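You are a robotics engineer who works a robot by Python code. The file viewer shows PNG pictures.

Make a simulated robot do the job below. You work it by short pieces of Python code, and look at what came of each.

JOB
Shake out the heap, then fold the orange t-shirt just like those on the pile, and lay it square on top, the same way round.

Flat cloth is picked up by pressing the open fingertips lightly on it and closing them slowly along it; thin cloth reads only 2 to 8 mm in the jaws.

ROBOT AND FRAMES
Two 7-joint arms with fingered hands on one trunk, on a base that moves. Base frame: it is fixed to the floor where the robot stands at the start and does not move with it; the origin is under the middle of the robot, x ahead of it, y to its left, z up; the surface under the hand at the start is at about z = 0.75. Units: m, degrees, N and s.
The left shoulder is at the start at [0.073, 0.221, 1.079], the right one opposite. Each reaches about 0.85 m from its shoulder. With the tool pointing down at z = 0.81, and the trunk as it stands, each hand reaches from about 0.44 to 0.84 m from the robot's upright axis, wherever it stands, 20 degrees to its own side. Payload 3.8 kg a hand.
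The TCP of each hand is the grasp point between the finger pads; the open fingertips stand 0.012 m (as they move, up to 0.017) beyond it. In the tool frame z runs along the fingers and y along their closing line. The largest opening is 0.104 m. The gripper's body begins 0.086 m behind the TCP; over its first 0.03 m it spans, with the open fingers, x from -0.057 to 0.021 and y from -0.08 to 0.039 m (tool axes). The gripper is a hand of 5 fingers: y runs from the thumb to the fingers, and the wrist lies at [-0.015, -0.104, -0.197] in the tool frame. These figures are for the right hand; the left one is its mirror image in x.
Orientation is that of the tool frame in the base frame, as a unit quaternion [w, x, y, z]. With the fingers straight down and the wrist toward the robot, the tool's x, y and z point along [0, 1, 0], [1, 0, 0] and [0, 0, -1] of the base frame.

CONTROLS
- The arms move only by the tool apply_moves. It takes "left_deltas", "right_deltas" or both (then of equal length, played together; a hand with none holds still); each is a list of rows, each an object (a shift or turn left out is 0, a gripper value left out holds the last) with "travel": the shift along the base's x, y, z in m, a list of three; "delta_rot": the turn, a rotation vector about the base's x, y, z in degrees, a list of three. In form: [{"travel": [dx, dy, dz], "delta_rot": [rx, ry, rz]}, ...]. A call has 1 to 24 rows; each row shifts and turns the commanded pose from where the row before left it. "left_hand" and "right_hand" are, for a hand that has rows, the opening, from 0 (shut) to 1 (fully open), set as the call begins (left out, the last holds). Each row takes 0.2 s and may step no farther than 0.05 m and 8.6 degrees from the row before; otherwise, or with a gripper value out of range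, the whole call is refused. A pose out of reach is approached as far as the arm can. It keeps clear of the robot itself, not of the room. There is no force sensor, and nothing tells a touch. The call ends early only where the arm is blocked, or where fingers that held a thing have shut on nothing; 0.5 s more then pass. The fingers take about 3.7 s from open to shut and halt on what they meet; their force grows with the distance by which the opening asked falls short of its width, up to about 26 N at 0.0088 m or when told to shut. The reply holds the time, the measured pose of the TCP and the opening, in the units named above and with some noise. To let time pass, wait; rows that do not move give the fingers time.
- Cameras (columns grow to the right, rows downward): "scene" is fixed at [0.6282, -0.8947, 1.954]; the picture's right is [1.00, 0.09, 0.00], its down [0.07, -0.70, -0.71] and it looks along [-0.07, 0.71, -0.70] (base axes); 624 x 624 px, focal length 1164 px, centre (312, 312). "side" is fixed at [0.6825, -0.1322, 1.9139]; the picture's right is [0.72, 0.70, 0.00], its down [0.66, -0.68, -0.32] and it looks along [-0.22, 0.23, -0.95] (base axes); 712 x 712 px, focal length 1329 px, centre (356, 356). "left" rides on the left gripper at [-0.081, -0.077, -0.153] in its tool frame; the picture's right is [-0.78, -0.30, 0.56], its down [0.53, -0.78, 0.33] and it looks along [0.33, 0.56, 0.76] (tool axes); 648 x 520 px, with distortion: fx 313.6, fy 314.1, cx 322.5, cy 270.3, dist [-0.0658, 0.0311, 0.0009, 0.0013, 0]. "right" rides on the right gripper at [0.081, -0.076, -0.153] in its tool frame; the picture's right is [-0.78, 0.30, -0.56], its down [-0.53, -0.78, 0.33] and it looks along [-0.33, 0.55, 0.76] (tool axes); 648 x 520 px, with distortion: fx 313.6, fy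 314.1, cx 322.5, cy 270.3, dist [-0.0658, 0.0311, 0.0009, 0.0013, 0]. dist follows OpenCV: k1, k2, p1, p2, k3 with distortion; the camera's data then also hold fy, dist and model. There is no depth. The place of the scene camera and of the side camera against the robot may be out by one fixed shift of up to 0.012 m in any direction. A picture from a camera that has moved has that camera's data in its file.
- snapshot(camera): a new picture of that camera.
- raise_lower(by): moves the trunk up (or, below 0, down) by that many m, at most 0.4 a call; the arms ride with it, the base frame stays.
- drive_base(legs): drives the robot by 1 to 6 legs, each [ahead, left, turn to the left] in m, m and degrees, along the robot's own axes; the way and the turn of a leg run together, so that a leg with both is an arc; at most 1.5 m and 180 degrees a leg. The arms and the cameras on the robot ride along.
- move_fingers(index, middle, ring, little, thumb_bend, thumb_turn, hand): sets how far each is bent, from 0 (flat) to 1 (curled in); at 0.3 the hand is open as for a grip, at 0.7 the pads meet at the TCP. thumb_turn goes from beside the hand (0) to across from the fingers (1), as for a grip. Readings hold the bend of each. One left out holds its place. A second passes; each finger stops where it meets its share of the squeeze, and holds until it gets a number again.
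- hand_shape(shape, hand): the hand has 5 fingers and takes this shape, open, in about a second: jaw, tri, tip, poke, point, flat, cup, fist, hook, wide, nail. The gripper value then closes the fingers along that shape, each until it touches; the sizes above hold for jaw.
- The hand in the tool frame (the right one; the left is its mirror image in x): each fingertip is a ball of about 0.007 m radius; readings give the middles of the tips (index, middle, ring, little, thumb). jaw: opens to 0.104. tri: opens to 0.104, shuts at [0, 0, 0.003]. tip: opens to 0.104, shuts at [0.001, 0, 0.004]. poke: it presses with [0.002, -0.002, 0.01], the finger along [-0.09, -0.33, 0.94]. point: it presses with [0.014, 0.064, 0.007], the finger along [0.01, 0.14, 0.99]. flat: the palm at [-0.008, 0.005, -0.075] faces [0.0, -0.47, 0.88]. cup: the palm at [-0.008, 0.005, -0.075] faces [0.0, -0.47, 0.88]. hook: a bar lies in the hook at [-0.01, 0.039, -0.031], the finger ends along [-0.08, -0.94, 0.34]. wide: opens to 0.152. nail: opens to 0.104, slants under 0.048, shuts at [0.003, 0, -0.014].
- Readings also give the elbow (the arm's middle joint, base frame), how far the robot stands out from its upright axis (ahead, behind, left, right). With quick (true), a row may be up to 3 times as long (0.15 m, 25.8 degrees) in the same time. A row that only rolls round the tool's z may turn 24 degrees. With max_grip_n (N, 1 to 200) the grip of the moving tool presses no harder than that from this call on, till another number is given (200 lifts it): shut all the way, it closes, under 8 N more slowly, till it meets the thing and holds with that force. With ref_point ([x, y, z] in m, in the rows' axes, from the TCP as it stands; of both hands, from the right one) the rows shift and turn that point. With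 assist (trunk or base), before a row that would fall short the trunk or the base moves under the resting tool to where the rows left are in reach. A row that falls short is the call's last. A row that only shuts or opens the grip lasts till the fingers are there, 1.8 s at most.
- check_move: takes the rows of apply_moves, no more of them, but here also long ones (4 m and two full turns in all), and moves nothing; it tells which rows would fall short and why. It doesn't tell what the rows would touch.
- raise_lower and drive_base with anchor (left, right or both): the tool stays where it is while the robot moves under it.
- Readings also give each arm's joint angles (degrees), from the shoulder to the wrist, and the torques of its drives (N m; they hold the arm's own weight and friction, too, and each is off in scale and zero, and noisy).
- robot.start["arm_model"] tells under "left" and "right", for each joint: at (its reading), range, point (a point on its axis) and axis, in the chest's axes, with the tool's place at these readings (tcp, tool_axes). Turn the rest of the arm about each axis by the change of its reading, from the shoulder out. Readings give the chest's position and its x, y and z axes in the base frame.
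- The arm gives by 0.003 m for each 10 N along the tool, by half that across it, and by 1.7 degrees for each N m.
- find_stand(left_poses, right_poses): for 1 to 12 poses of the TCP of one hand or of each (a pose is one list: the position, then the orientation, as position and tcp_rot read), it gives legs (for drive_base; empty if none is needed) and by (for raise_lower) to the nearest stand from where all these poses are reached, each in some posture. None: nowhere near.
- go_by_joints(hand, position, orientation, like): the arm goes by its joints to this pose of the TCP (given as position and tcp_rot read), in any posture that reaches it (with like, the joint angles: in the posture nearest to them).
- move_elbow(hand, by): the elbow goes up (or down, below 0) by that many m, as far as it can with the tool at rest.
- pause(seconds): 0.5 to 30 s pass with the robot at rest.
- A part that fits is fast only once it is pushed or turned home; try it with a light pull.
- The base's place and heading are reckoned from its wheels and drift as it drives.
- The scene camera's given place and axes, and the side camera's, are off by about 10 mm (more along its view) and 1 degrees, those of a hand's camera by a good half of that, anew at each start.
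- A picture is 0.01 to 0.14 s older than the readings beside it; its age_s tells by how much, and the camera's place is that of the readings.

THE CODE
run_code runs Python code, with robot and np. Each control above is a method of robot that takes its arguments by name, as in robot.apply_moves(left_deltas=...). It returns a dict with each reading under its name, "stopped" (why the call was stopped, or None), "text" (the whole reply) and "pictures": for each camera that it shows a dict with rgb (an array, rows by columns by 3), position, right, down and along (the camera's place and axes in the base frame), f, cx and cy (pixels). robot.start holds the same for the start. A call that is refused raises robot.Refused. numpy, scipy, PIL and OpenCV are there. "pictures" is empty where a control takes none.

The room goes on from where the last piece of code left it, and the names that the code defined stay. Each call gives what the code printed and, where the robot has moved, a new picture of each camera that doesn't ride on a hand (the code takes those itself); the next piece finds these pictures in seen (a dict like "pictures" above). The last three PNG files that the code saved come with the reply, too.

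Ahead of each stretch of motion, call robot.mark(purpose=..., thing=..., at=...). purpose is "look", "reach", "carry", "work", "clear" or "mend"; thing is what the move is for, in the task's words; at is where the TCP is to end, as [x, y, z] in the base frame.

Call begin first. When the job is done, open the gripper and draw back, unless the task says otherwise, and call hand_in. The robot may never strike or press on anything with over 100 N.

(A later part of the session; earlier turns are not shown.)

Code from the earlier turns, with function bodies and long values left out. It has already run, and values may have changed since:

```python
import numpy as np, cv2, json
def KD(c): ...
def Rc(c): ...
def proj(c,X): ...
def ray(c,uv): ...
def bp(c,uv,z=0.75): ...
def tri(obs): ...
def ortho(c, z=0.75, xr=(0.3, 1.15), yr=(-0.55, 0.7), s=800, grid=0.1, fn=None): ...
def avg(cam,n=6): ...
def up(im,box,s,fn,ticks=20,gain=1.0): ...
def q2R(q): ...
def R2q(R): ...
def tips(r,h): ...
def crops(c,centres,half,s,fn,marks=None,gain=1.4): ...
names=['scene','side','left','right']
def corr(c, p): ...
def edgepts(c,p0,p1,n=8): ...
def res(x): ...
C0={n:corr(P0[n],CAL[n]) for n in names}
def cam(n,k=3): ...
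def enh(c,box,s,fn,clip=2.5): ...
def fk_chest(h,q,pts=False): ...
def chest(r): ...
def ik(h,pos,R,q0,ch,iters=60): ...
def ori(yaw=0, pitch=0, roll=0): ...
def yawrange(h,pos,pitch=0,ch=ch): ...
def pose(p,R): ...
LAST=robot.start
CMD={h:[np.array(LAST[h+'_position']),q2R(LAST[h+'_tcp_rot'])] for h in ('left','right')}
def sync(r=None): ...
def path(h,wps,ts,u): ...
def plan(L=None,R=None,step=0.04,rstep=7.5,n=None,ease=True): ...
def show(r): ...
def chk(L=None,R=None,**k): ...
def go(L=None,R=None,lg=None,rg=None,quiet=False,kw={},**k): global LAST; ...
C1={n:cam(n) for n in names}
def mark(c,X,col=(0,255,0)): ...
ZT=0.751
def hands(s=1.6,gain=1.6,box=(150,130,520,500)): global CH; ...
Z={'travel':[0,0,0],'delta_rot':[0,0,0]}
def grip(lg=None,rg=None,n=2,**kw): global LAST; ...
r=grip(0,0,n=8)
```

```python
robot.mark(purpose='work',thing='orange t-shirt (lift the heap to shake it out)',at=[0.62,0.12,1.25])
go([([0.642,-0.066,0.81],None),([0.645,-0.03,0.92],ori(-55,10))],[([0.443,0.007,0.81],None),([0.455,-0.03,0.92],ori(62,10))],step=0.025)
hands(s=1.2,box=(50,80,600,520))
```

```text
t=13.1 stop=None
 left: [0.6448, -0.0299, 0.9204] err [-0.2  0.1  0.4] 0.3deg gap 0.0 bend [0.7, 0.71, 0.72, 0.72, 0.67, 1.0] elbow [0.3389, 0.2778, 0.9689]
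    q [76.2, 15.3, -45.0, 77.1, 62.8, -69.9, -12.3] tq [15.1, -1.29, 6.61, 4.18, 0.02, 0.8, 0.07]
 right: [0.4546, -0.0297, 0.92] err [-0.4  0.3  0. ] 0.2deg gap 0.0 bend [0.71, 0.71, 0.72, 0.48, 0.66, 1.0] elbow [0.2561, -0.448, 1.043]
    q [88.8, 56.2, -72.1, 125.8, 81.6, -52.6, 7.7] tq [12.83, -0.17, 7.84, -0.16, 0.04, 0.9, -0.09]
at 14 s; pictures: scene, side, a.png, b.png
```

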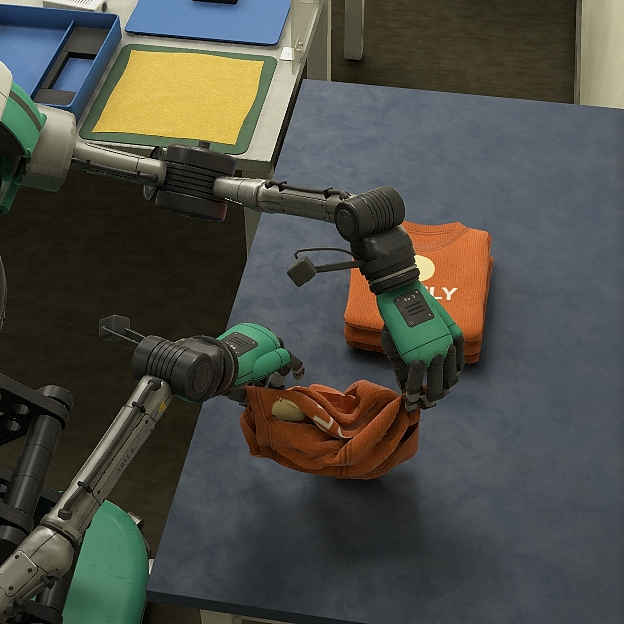

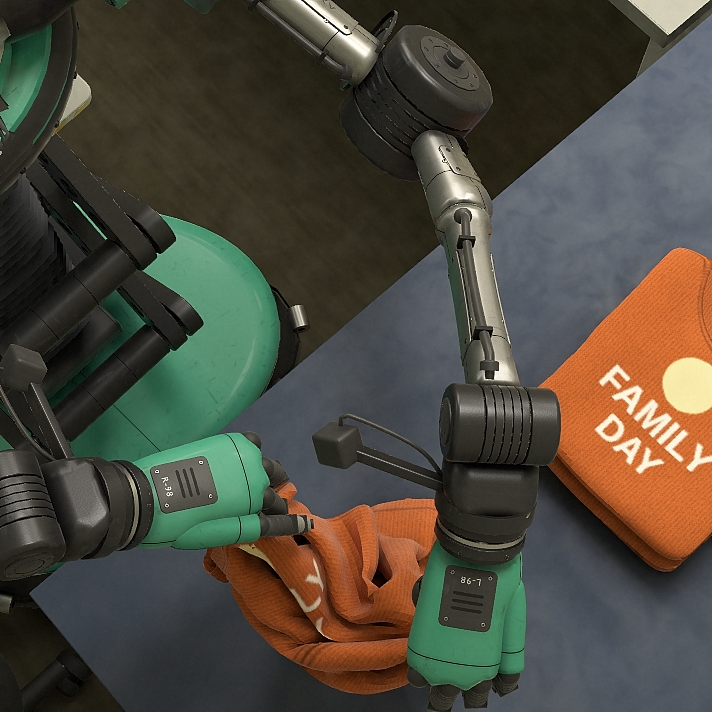

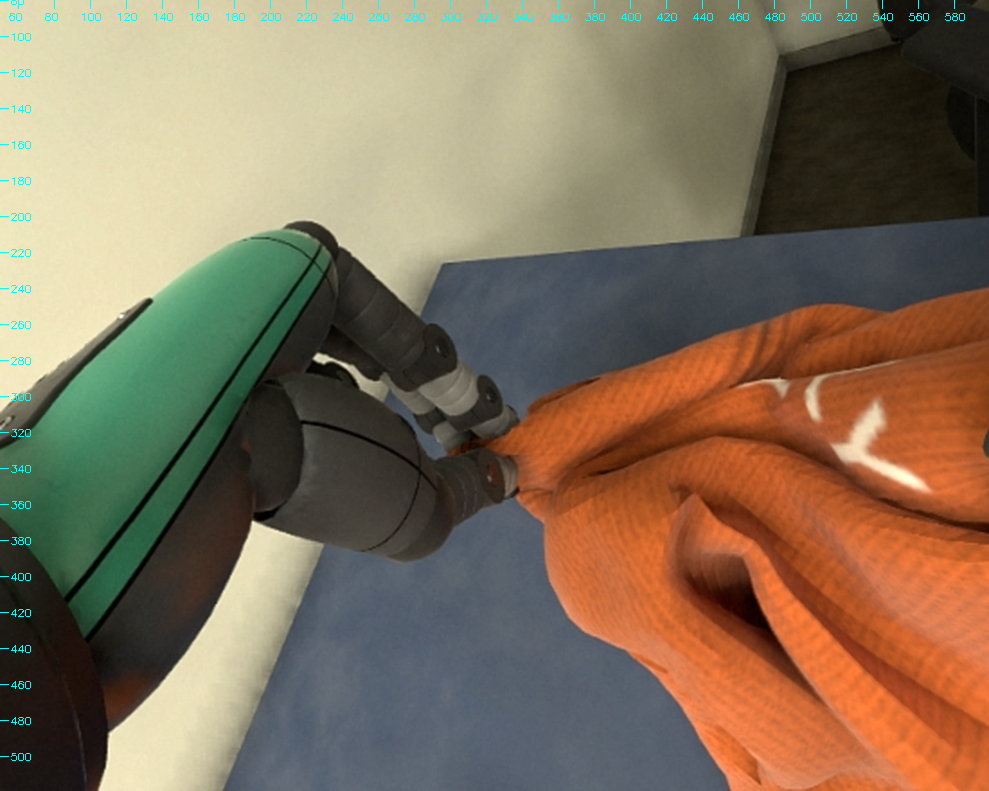

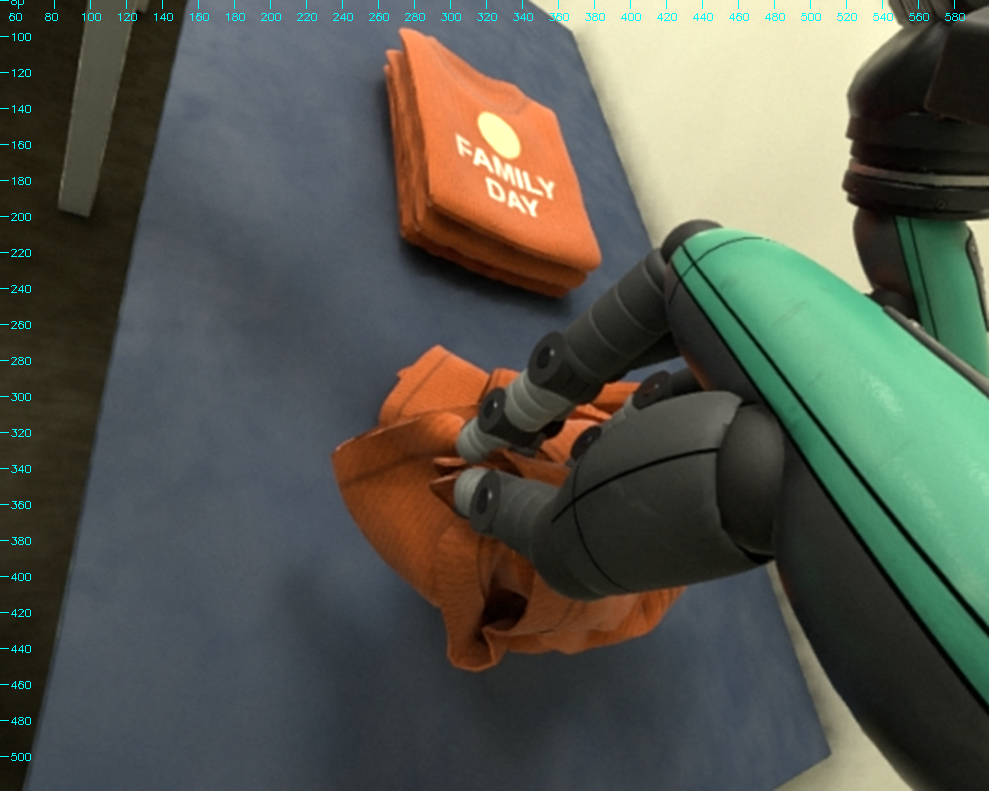

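```python
Lw=[([0.645,0.045,1.10],ori(-38,30)),([0.57,0.115,1.27],ori(-20,52))]
Rw=[([0.49,-0.09,1.10],ori(40,30)),([0.56,-0.125,1.27],ori(20,52))]
r=chk(Lw,Rw,step=0.035)
if 'every row is in reach' in r['text']:
    go(Lw,Rw,step=0.035)
    hands(s=1.1,box=(0,0,648,520))
```

```text
12 rows: every row is in reach
left fingertips at the last pose, as now bent (base frame): [[0.572, 0.108, 1.269], [0.576, 0.122, 1.268], [0.58, 0.14, 1.269], [0.577, 0.158, 1.279], [0.565, 0.117, 1.259]]
right fingertips at the last pose, as now bent (base frame): [[0.561, -0.117, 1.268], [0.567, -0.129, 1.269], [0.569, -0.15, 1.27], [0.588, -0.16, 1.307], [0.554, -0.126, 1.258]]
t=17.0 stop=None
 left: [0.5697, 0.1127, 1.2706] err [-0.3 -2.3  0.6] 0.5deg gap 0.0 bend [0.69, 0.71, 0.72, 0.72, 0.68, 1.0] elbow [0.32, 0.373, 1.03]
    q [85.4, 33.6, -23.3, 117.4, 39.3, -76.1, 30.7] tq [11.0, 4.36, 7.81, -0.5, -1.84, 0.14, -0.29]
 right: [0.5593, -0.1218, 1.2704] err [-0.7  3.2  0.4] 0.6deg gap 0.0 bend [0.71, 0.7, 0.71, 0.48, 0.67, 1.0] elbow [0.2471, -0.4551, 1.1161]
    q [109.1, 57.5, -53.2, 118.9, 52.7, -58.9, 48.8] tq [12.36, 3.11, 7.52, -5.25, -1.98, -0.29, -0.29]
at 20 s; pictures: scene, side, a.png, b.png
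```

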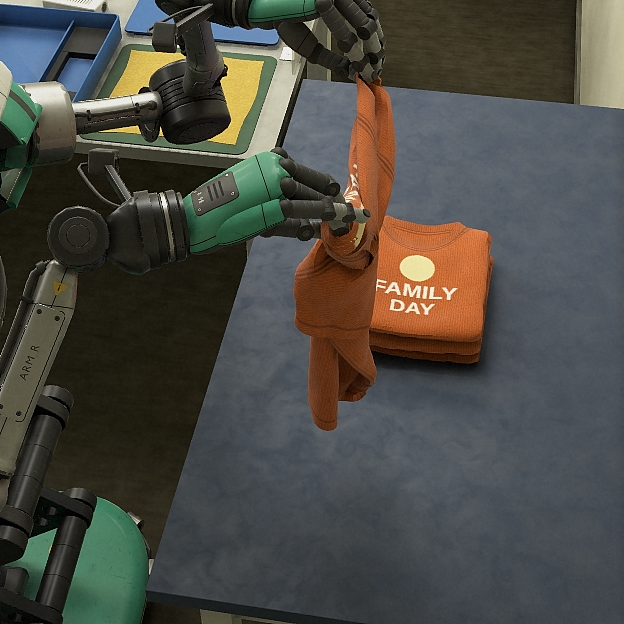

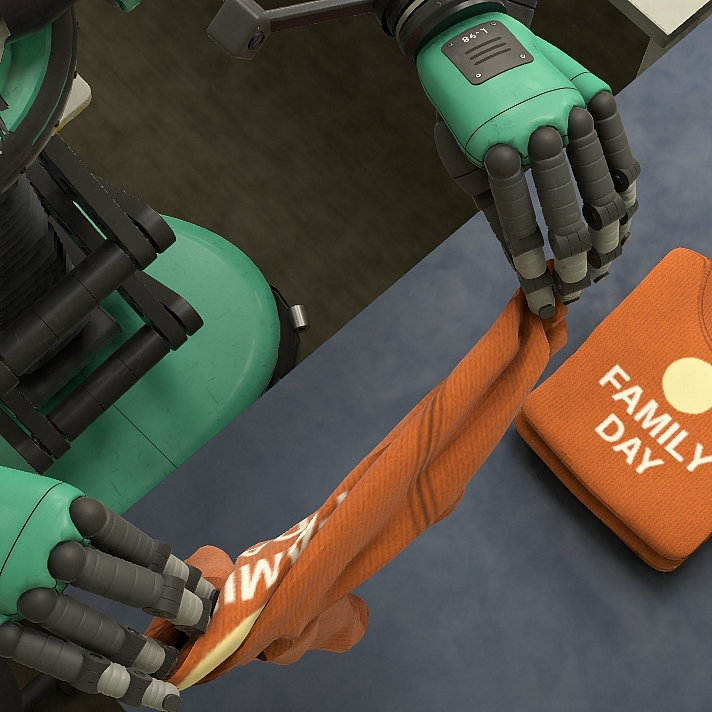

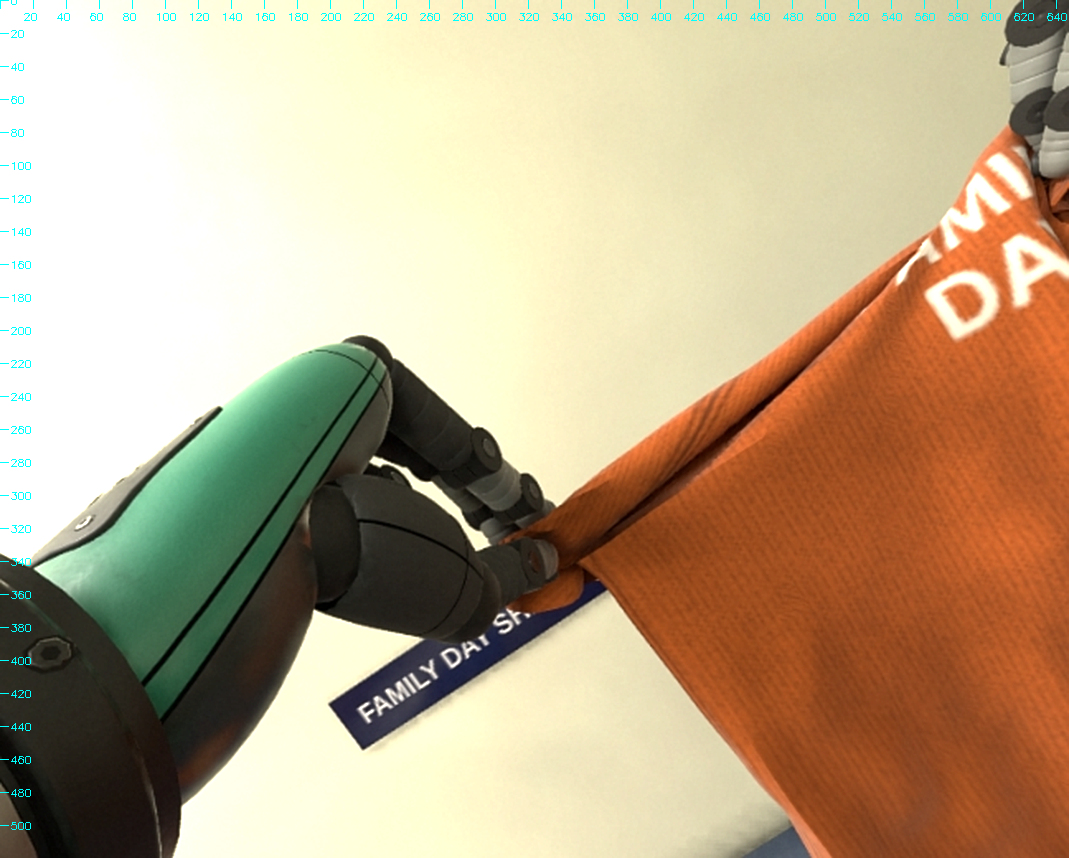

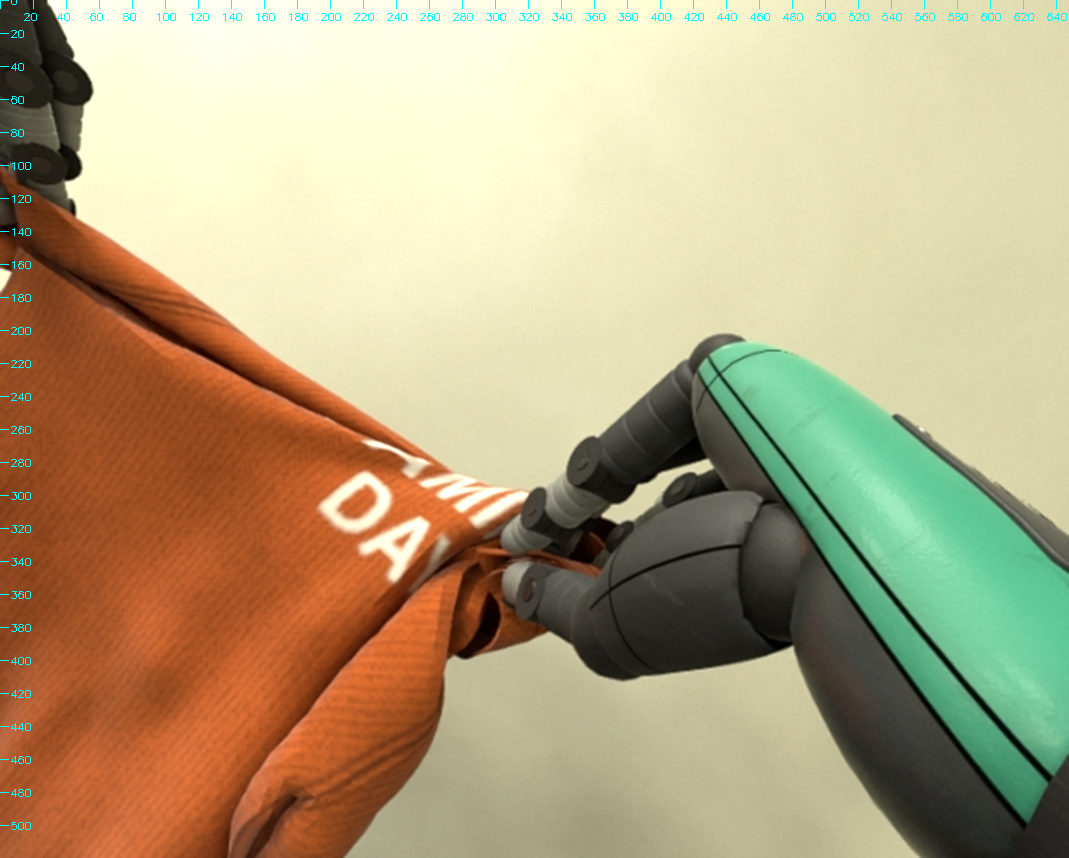

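```python
robot.mark(purpose='work',thing='orange t-shirt (shake out)',at=[0.58,0.10,1.27])
def shake(vec,cycles=3,pre=None):
    global LAST
    v=np.array(vec,float);rows=[]
    for i in range(cycles):
        rows+=[{'travel':v.tolist()},{'travel':[0,0,0]},{'travel':(-v).tolist()},{'travel':[0,0,0]}]
    L=list(rows);R=list(rows)
    if pre is not None:
        L=[{'travel':list(pre[0])}]+L;R=[{'travel':list(pre[1])}]+R
        CMD['left'][0]=CMD['left'][0]+pre[0];CMD['right'][0]=CMD['right'][0]+pre[1]
    LAST=robot.apply_moves(left_deltas=L,right_deltas=R,quick=True);show(LAST)
    if LAST['stopped']: print(LAST['text']);sync()
shake([0.03,0,0.09],3,pre=([0.0,-0.016,0],[0.01,0.016,0]))
hands(s=1.1,box=(0,0,648,520),gain=1.2)
```

```text
t=22.9 stop=None
 left: [0.5694, 0.0977, 1.2695] err [-0.6 -1.3 -0.5] 0.4deg gap 0.0 bend [0.69, 0.71, 0.72, 0.72, 0.68, 1.0] elbow [0.3239, 0.3659, 1.035]
    q [86.6, 32.3, -25.8, 117.3, 37.3, -76.4, 32.4] tq [11.12, 1.78, 6.5, 0.47, -0.86, 0.64, -0.09]
 right: [0.5694, -0.1085, 1.27] err [-0.6  0.5  0. ] 0.3deg gap 0.0 bend [0.71, 0.7, 0.72, 0.48, 0.67, 1.0] elbow [0.2589, -0.445, 1.1209]
    q [110.4, 54.5, -55.8, 117.1, 49.8, -59.3, 50.4] tq [13.59, -0.62, 7.15, -3.64, -1.02, 0.42, -0.17]
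at 25 s; pictures: scene, side, a.png, b.png
```

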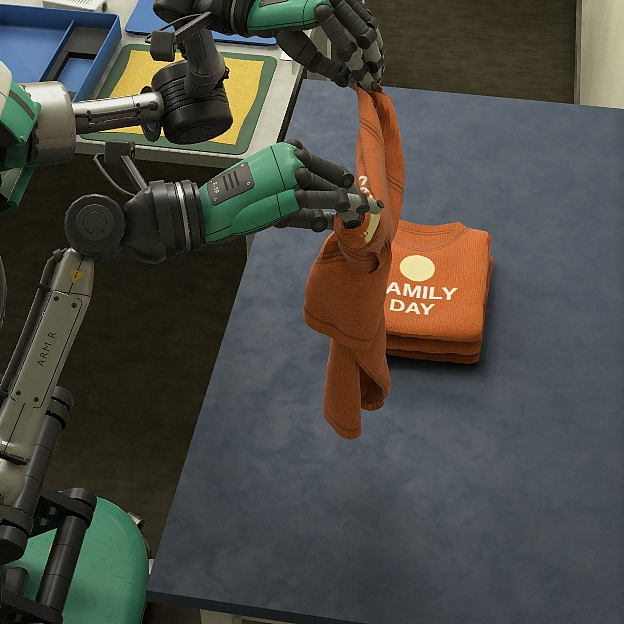

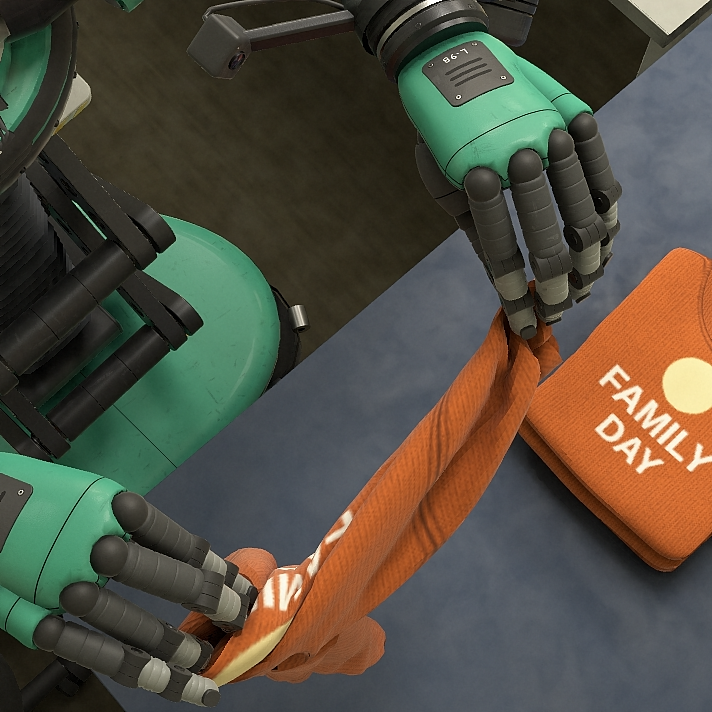

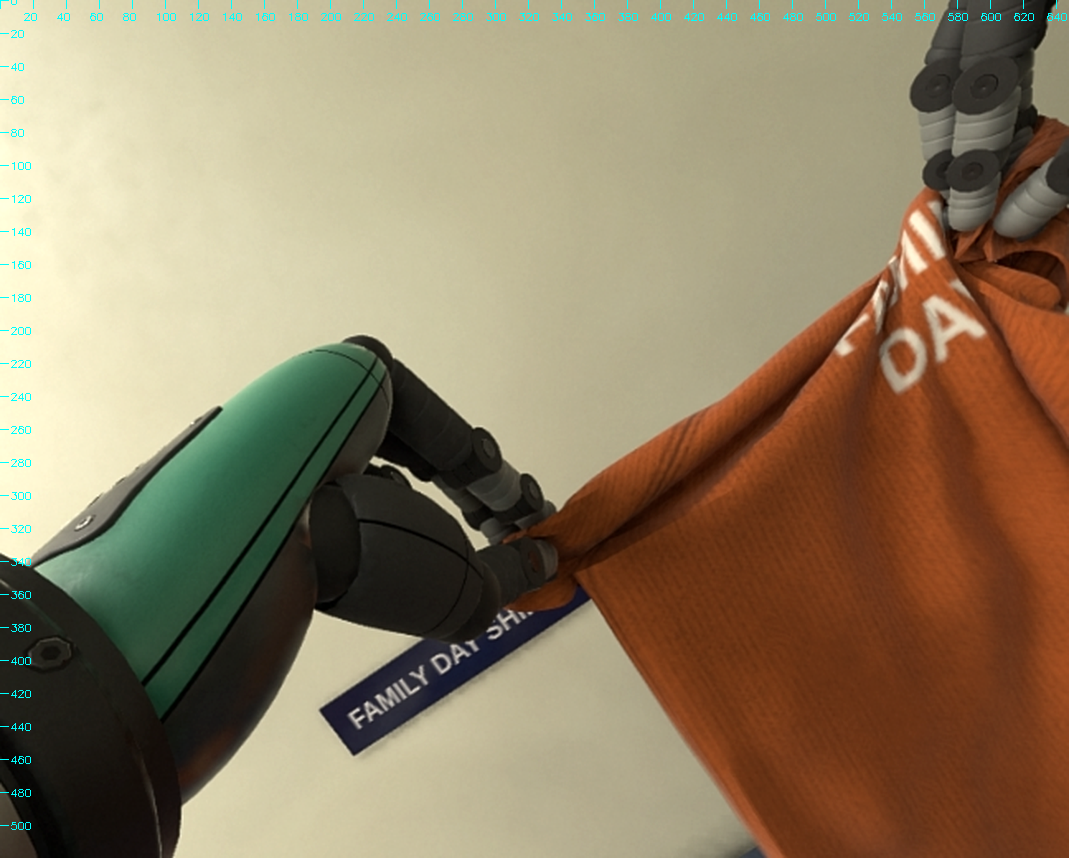

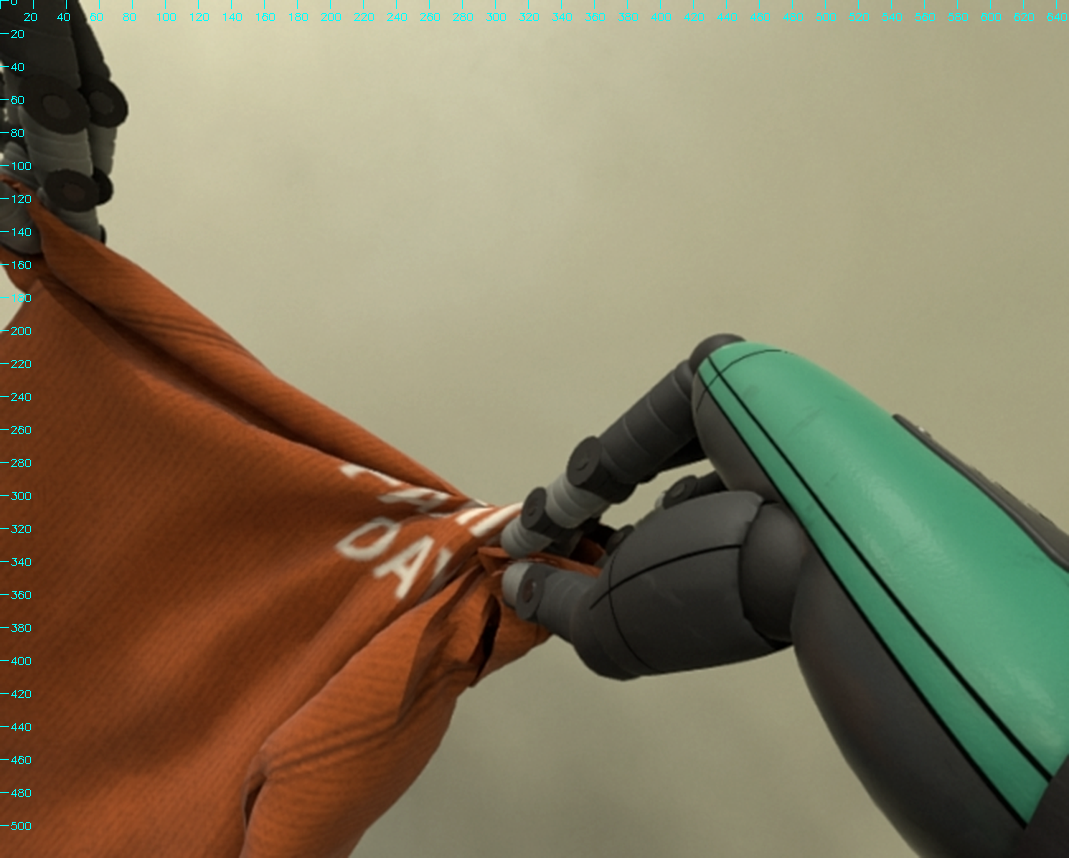

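```python
Lw=[([0.76,0.125,1.18],ori(-15,55)),([0.715,0.125,1.11],ori(-15,50)),([0.58,0.125,0.99],ori(-15,32))]
Rw=[([0.76,-0.085,1.18],ori(25,50)),([0.715,-0.085,1.11],ori(45,42)),([0.58,-0.085,0.99],ori(100,15))]
r=chk(Lw,Rw,step=0.035)
if 'every row is in reach' in r['text']:
    robot.mark(purpose='work',thing='orange t-shirt (lay it out on the table)',at=[0.47,0.125,0.79])
    go(Lw,Rw,step=0.035)
    hands(s=1.1,box=(0,0,648,520),gain=1.3)
```

```text
18 rows: every row is in reach
left fingertips at the last pose, as now bent (base frame): [[0.583, 0.117, 0.988], [0.587, 0.132, 0.987], [0.587, 0.151, 0.99], [0.587, 0.167, 1.001], [0.573, 0.126, 0.982]]
right fingertips at the last pose, as now bent (base frame): [[0.574, -0.084, 0.986], [0.585, -0.079, 0.986], [0.607, -0.081, 0.99], [0.616, -0.044, 1.011], [0.582, -0.096, 0.984]]
t=29.6 stop=None
 left: [0.5801, 0.125, 0.9893] err [ 0.1  0.  -0.7] 0.2deg gap 0.0 bend [0.7, 0.71, 0.72, 0.72, 0.68, 1.0] elbow [0.232, 0.4069, 0.918]
    q [50.7, 42.3, -28.5, 128.0, 26.3, -70.3, 36.7] tq [9.87, 2.62, 6.94, 2.97, -0.73, 0.79, 0.01]
 right: [0.5799, -0.0843, 0.9902] err [-0.1  0.7  0.2] 0.1deg gap 0.0 bend [0.71, 0.71, 0.73, 0.48, 0.67, 1.0] elbow [0.3321, -0.3557, 1.0551]
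    q [94.2, 32.5, -60.8, 66.0, 120.9, -87.9, -63.8] tq [18.41, 0.51, 6.95, 1.59, 0.83, 0.58, 0.0]
at 30 s; pictures: scene, side, a.png, b.png
```

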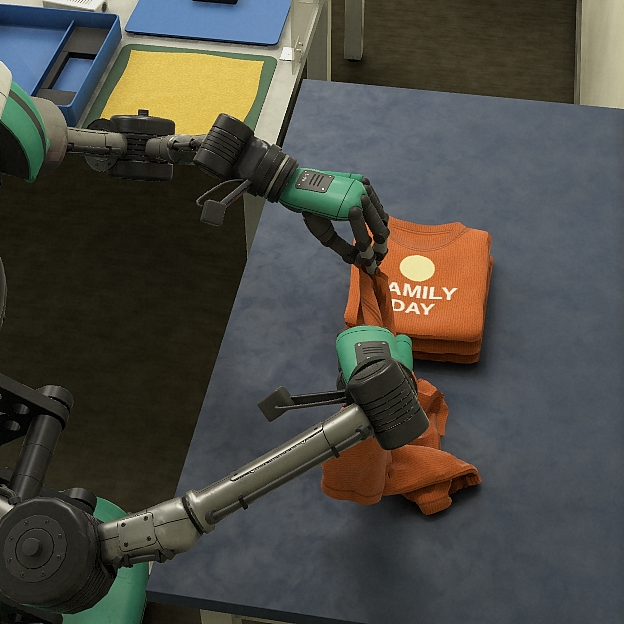

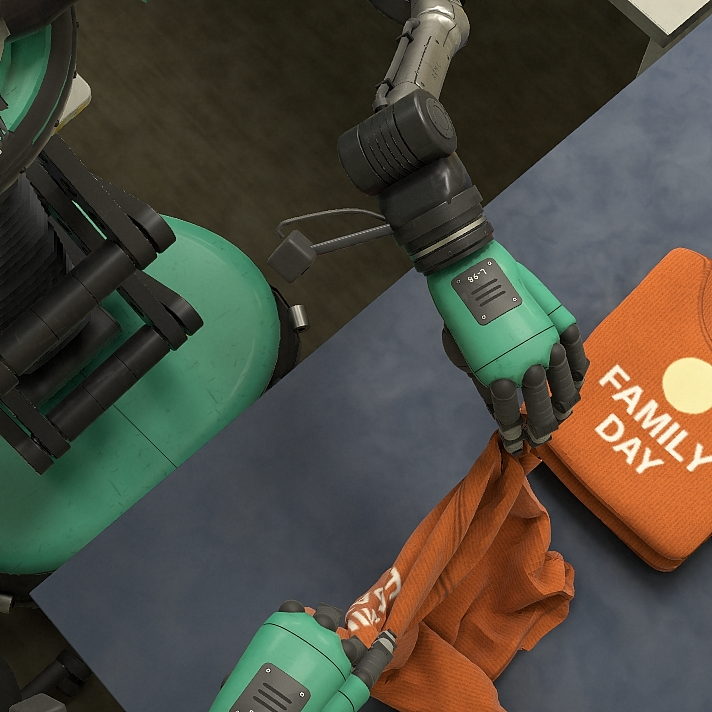

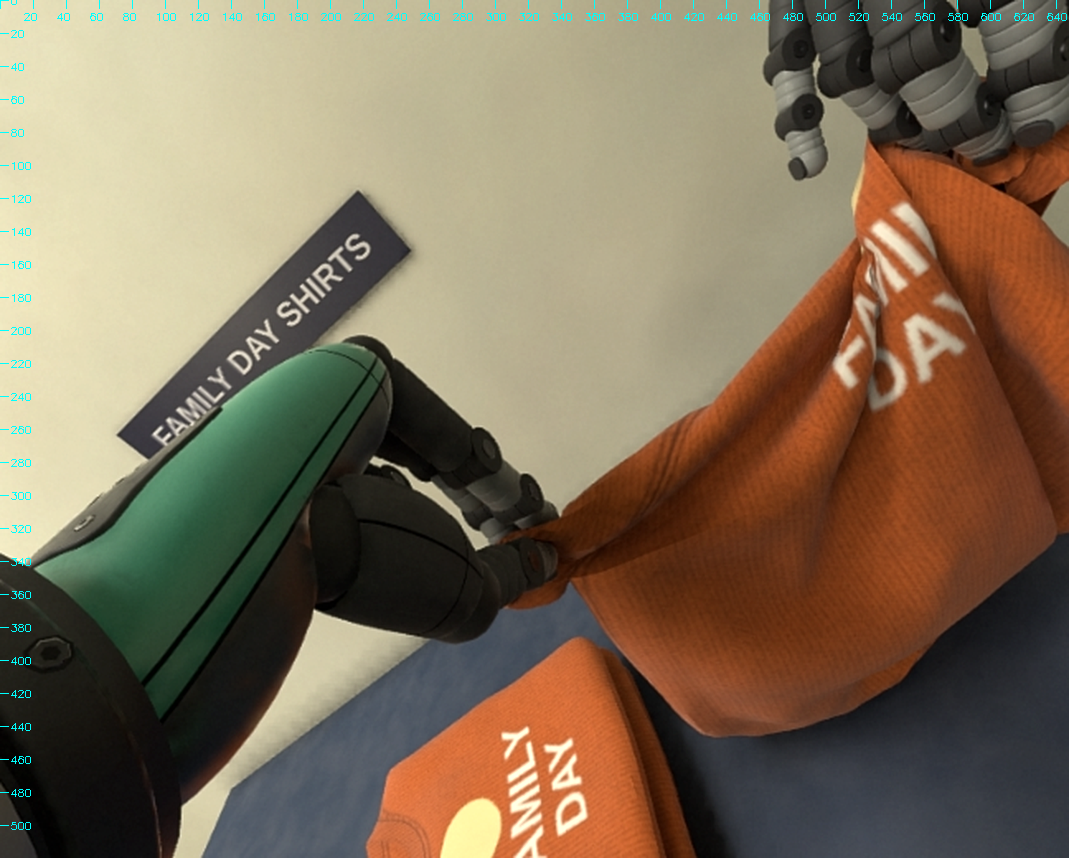

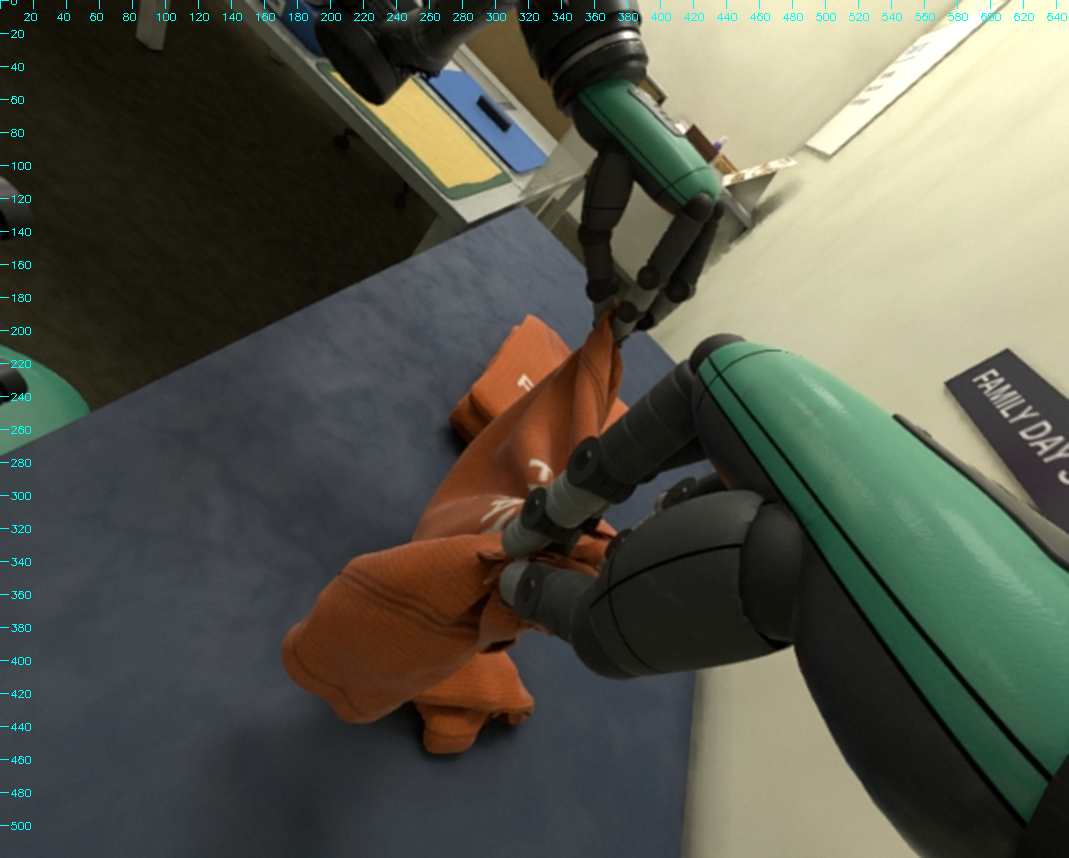

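```python
Lw=[([0.50,0.15,0.88],ori(-25,15)),([0.455,0.165,0.785],ori(-30,5))]
Rw=[([0.50,-0.075,0.88],ori(105,5)),([0.455,-0.06,0.79],ori(105,0))]
r=chk(Lw,Rw,step=0.03)
if 'every row is in reach' in r['text']:
    go(Lw,Rw,step=0.03)
    hands(s=1.1,box=(0,0,648,520),gain=1.3)
```

```text
9 rows: every row is in reach
left fingertips at the last pose, as now bent (base frame): [[0.454, 0.157, 0.781], [0.462, 0.171, 0.78], [0.468, 0.188, 0.785], [0.477, 0.201, 0.797], [0.446, 0.169, 0.782]]
right fingertips at the last pose, as now bent (base frame): [[0.449, -0.06, 0.786], [0.461, -0.055, 0.785], [0.482, -0.055, 0.791], [0.487, -0.012, 0.802], [0.458, -0.072, 0.787]]
t=32.6 stop=None
 left: [0.4554, 0.1646, 0.7847] err [ 0.4 -0.4 -0.3] 0.3deg gap 0.0 bend [0.7, 0.71, 0.72, 0.72, 0.68, 1.0] elbow [0.1292, 0.4749, 0.944]
    q [25.2, 63.2, -28.8, 132.8, 44.9, -58.1, 24.3] tq [6.34, 5.93, 7.14, 3.25, -0.44, 0.39, -0.05]
 right: [0.4548, -0.0597, 0.7906] err [-0.2  0.3  0.6] 0.2deg gap 0.0 bend [0.71, 0.71, 0.73, 0.48, 0.67, 1.0] elbow [0.2818, -0.406, 0.988]
    q [77.1, 44.6, -73.4, 101.6, 102.0, -69.3, -56.2] tq [14.0, 1.33, 7.23, 1.38, 0.42, 0.32, -0.11]
at 33 s; pictures: scene, side, a.png, b.png
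```

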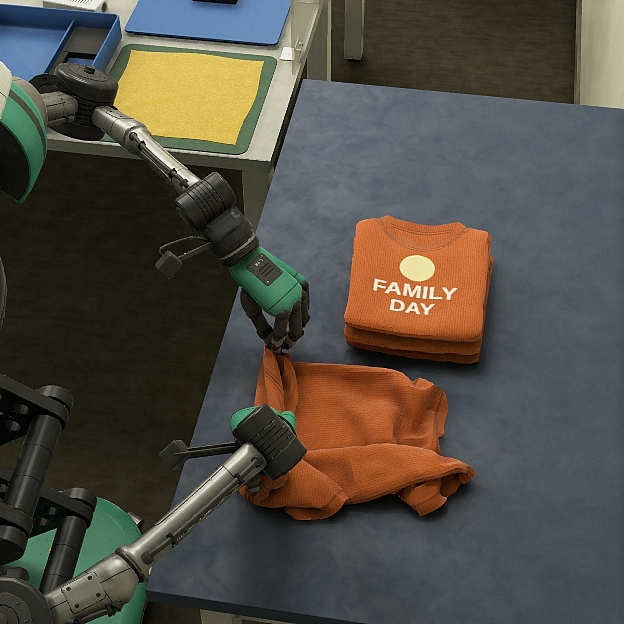

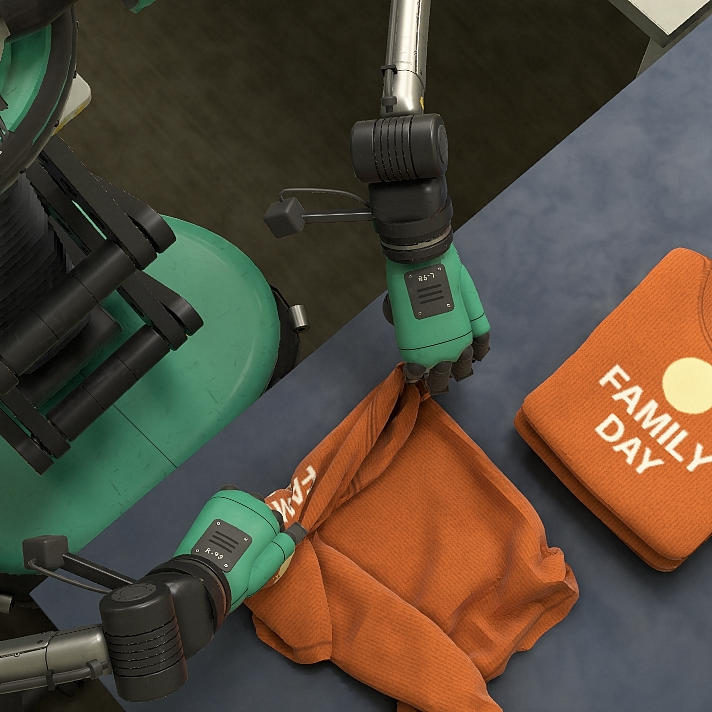

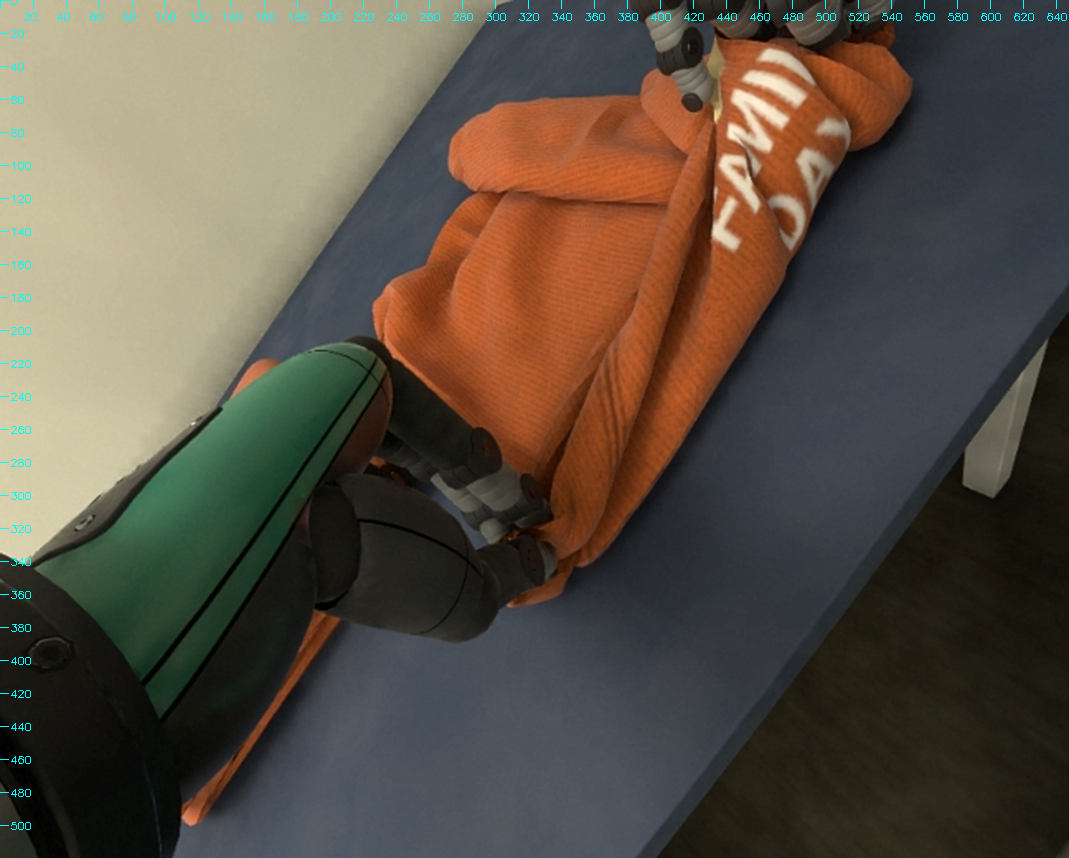

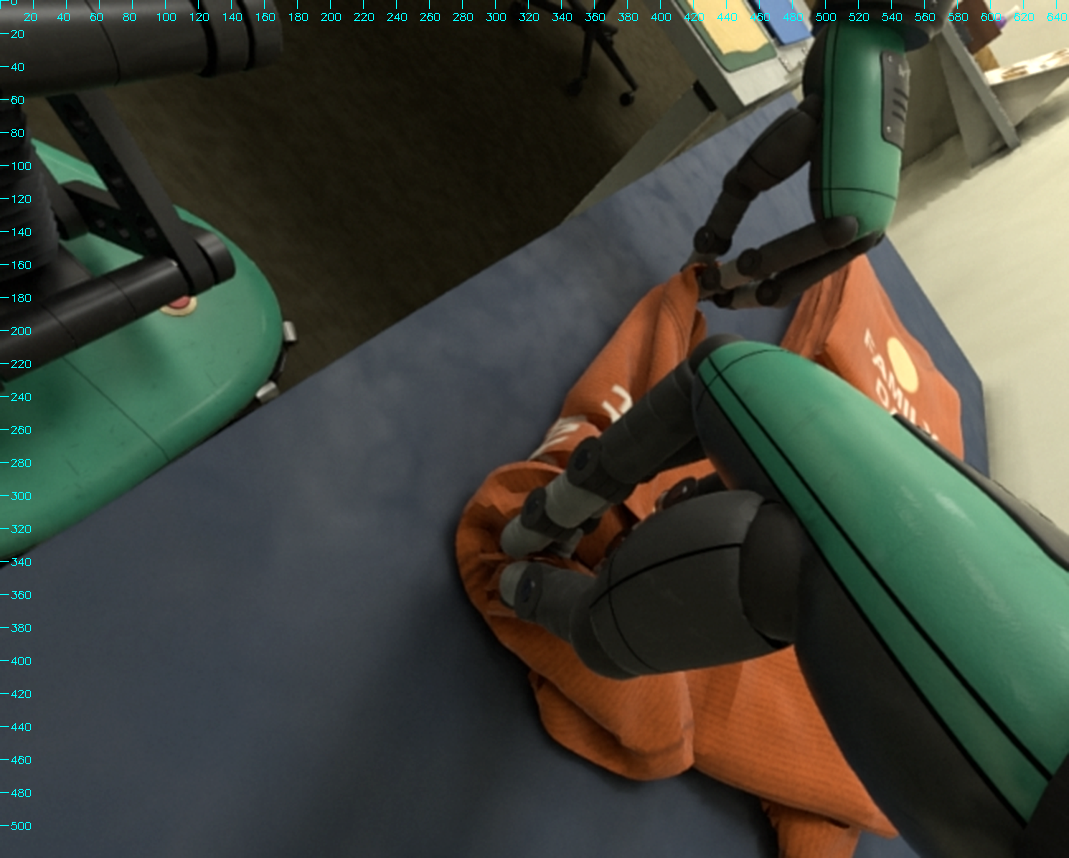

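```python
robot.mark(purpose='clear',thing='orange t-shirt (let go to regrip at the shoulders)',at=[0.45,0.19,0.93])
grip(0.4,0.4,n=3)
go([([0.452,0.17,0.84],None),([0.45,0.19,0.93],ori(-20,0))],[([0.452,-0.065,0.85],ori(100,0)),([0.44,-0.15,0.93],ori(55,0))],lg=0.5,rg=0.5,step=0.03)
C2={n:cam(n,4) for n in names}
ortho(C2['side'],0.77,(0.36,0.78),(-0.2,0.24),2400,0.05,'a.png')
up(C2['right']['rgb'],(0,100,480,520),2.4,'b.png',gain=1.5)
up(C2['left']['rgb'],(250,30,648,480),2.4,'c.png',gain=1.5)
```

```text
t=34.7 stop=None
 left: [0.4554, 0.1648, 0.7847] err [ 0.4 -0.2 -0.3] 0.3deg gap 0.0418 bend [0.54, 0.54, 0.54, 0.54, 0.54, 1.0] elbow [0.1299, 0.475, 0.9441]
    q [25.2, 63.2, -28.8, 132.8, 45.0, -58.1, 24.2] tq [6.22, 5.7, 7.12, 3.67, -0.33, 0.7, 0.03]
 right: [0.4551, -0.0597, 0.7902] err [0.1 0.3 0.2] 0.2deg gap 0.0425 bend [0.54, 0.54, 0.53, 0.54, 0.54, 1.0] elbow [0.2818, -0.406, 0.988]
    q [77.0, 44.5, -73.4, 101.6, 102.0, -69.3, -56.2] tq [14.73, 0.2, 7.77, 1.5, 0.53, 0.48, -0.06]
t=37.0 stop=None
 left: [0.4495, 0.1892, 0.9298] err [-0.5 -0.8 -0.2] 0.2deg gap 0.0502 bend [0.5, 0.5, 0.5, 0.5, 0.51, 1.0] elbow [0.181, 0.4741, 0.9759]
    q [48.5, 62.1, -21.8, 136.3, 63.5, -87.5, 33.8] tq [7.93, 4.47, 6.77, 1.06, -0.55, 0.49, -0.03]
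 right: [0.4402, -0.1493, 0.9298] err [ 0.2  0.7 -0.2] 0.3deg gap 0.052 bend [0.5, 0.5, 0.5, 0.5, 0.5, 1.0] elbow [0.186, -0.4909, 1.0609]
    q [86.8, 72.4, -63.9, 128.4, 93.1, -64.3, 0.4] tq [10.37, 1.82, 7.34, -1.47, 0.12, 0.82, -0.07]
at 37 s; pictures: scene, side, a.png, b.png, c.png
```

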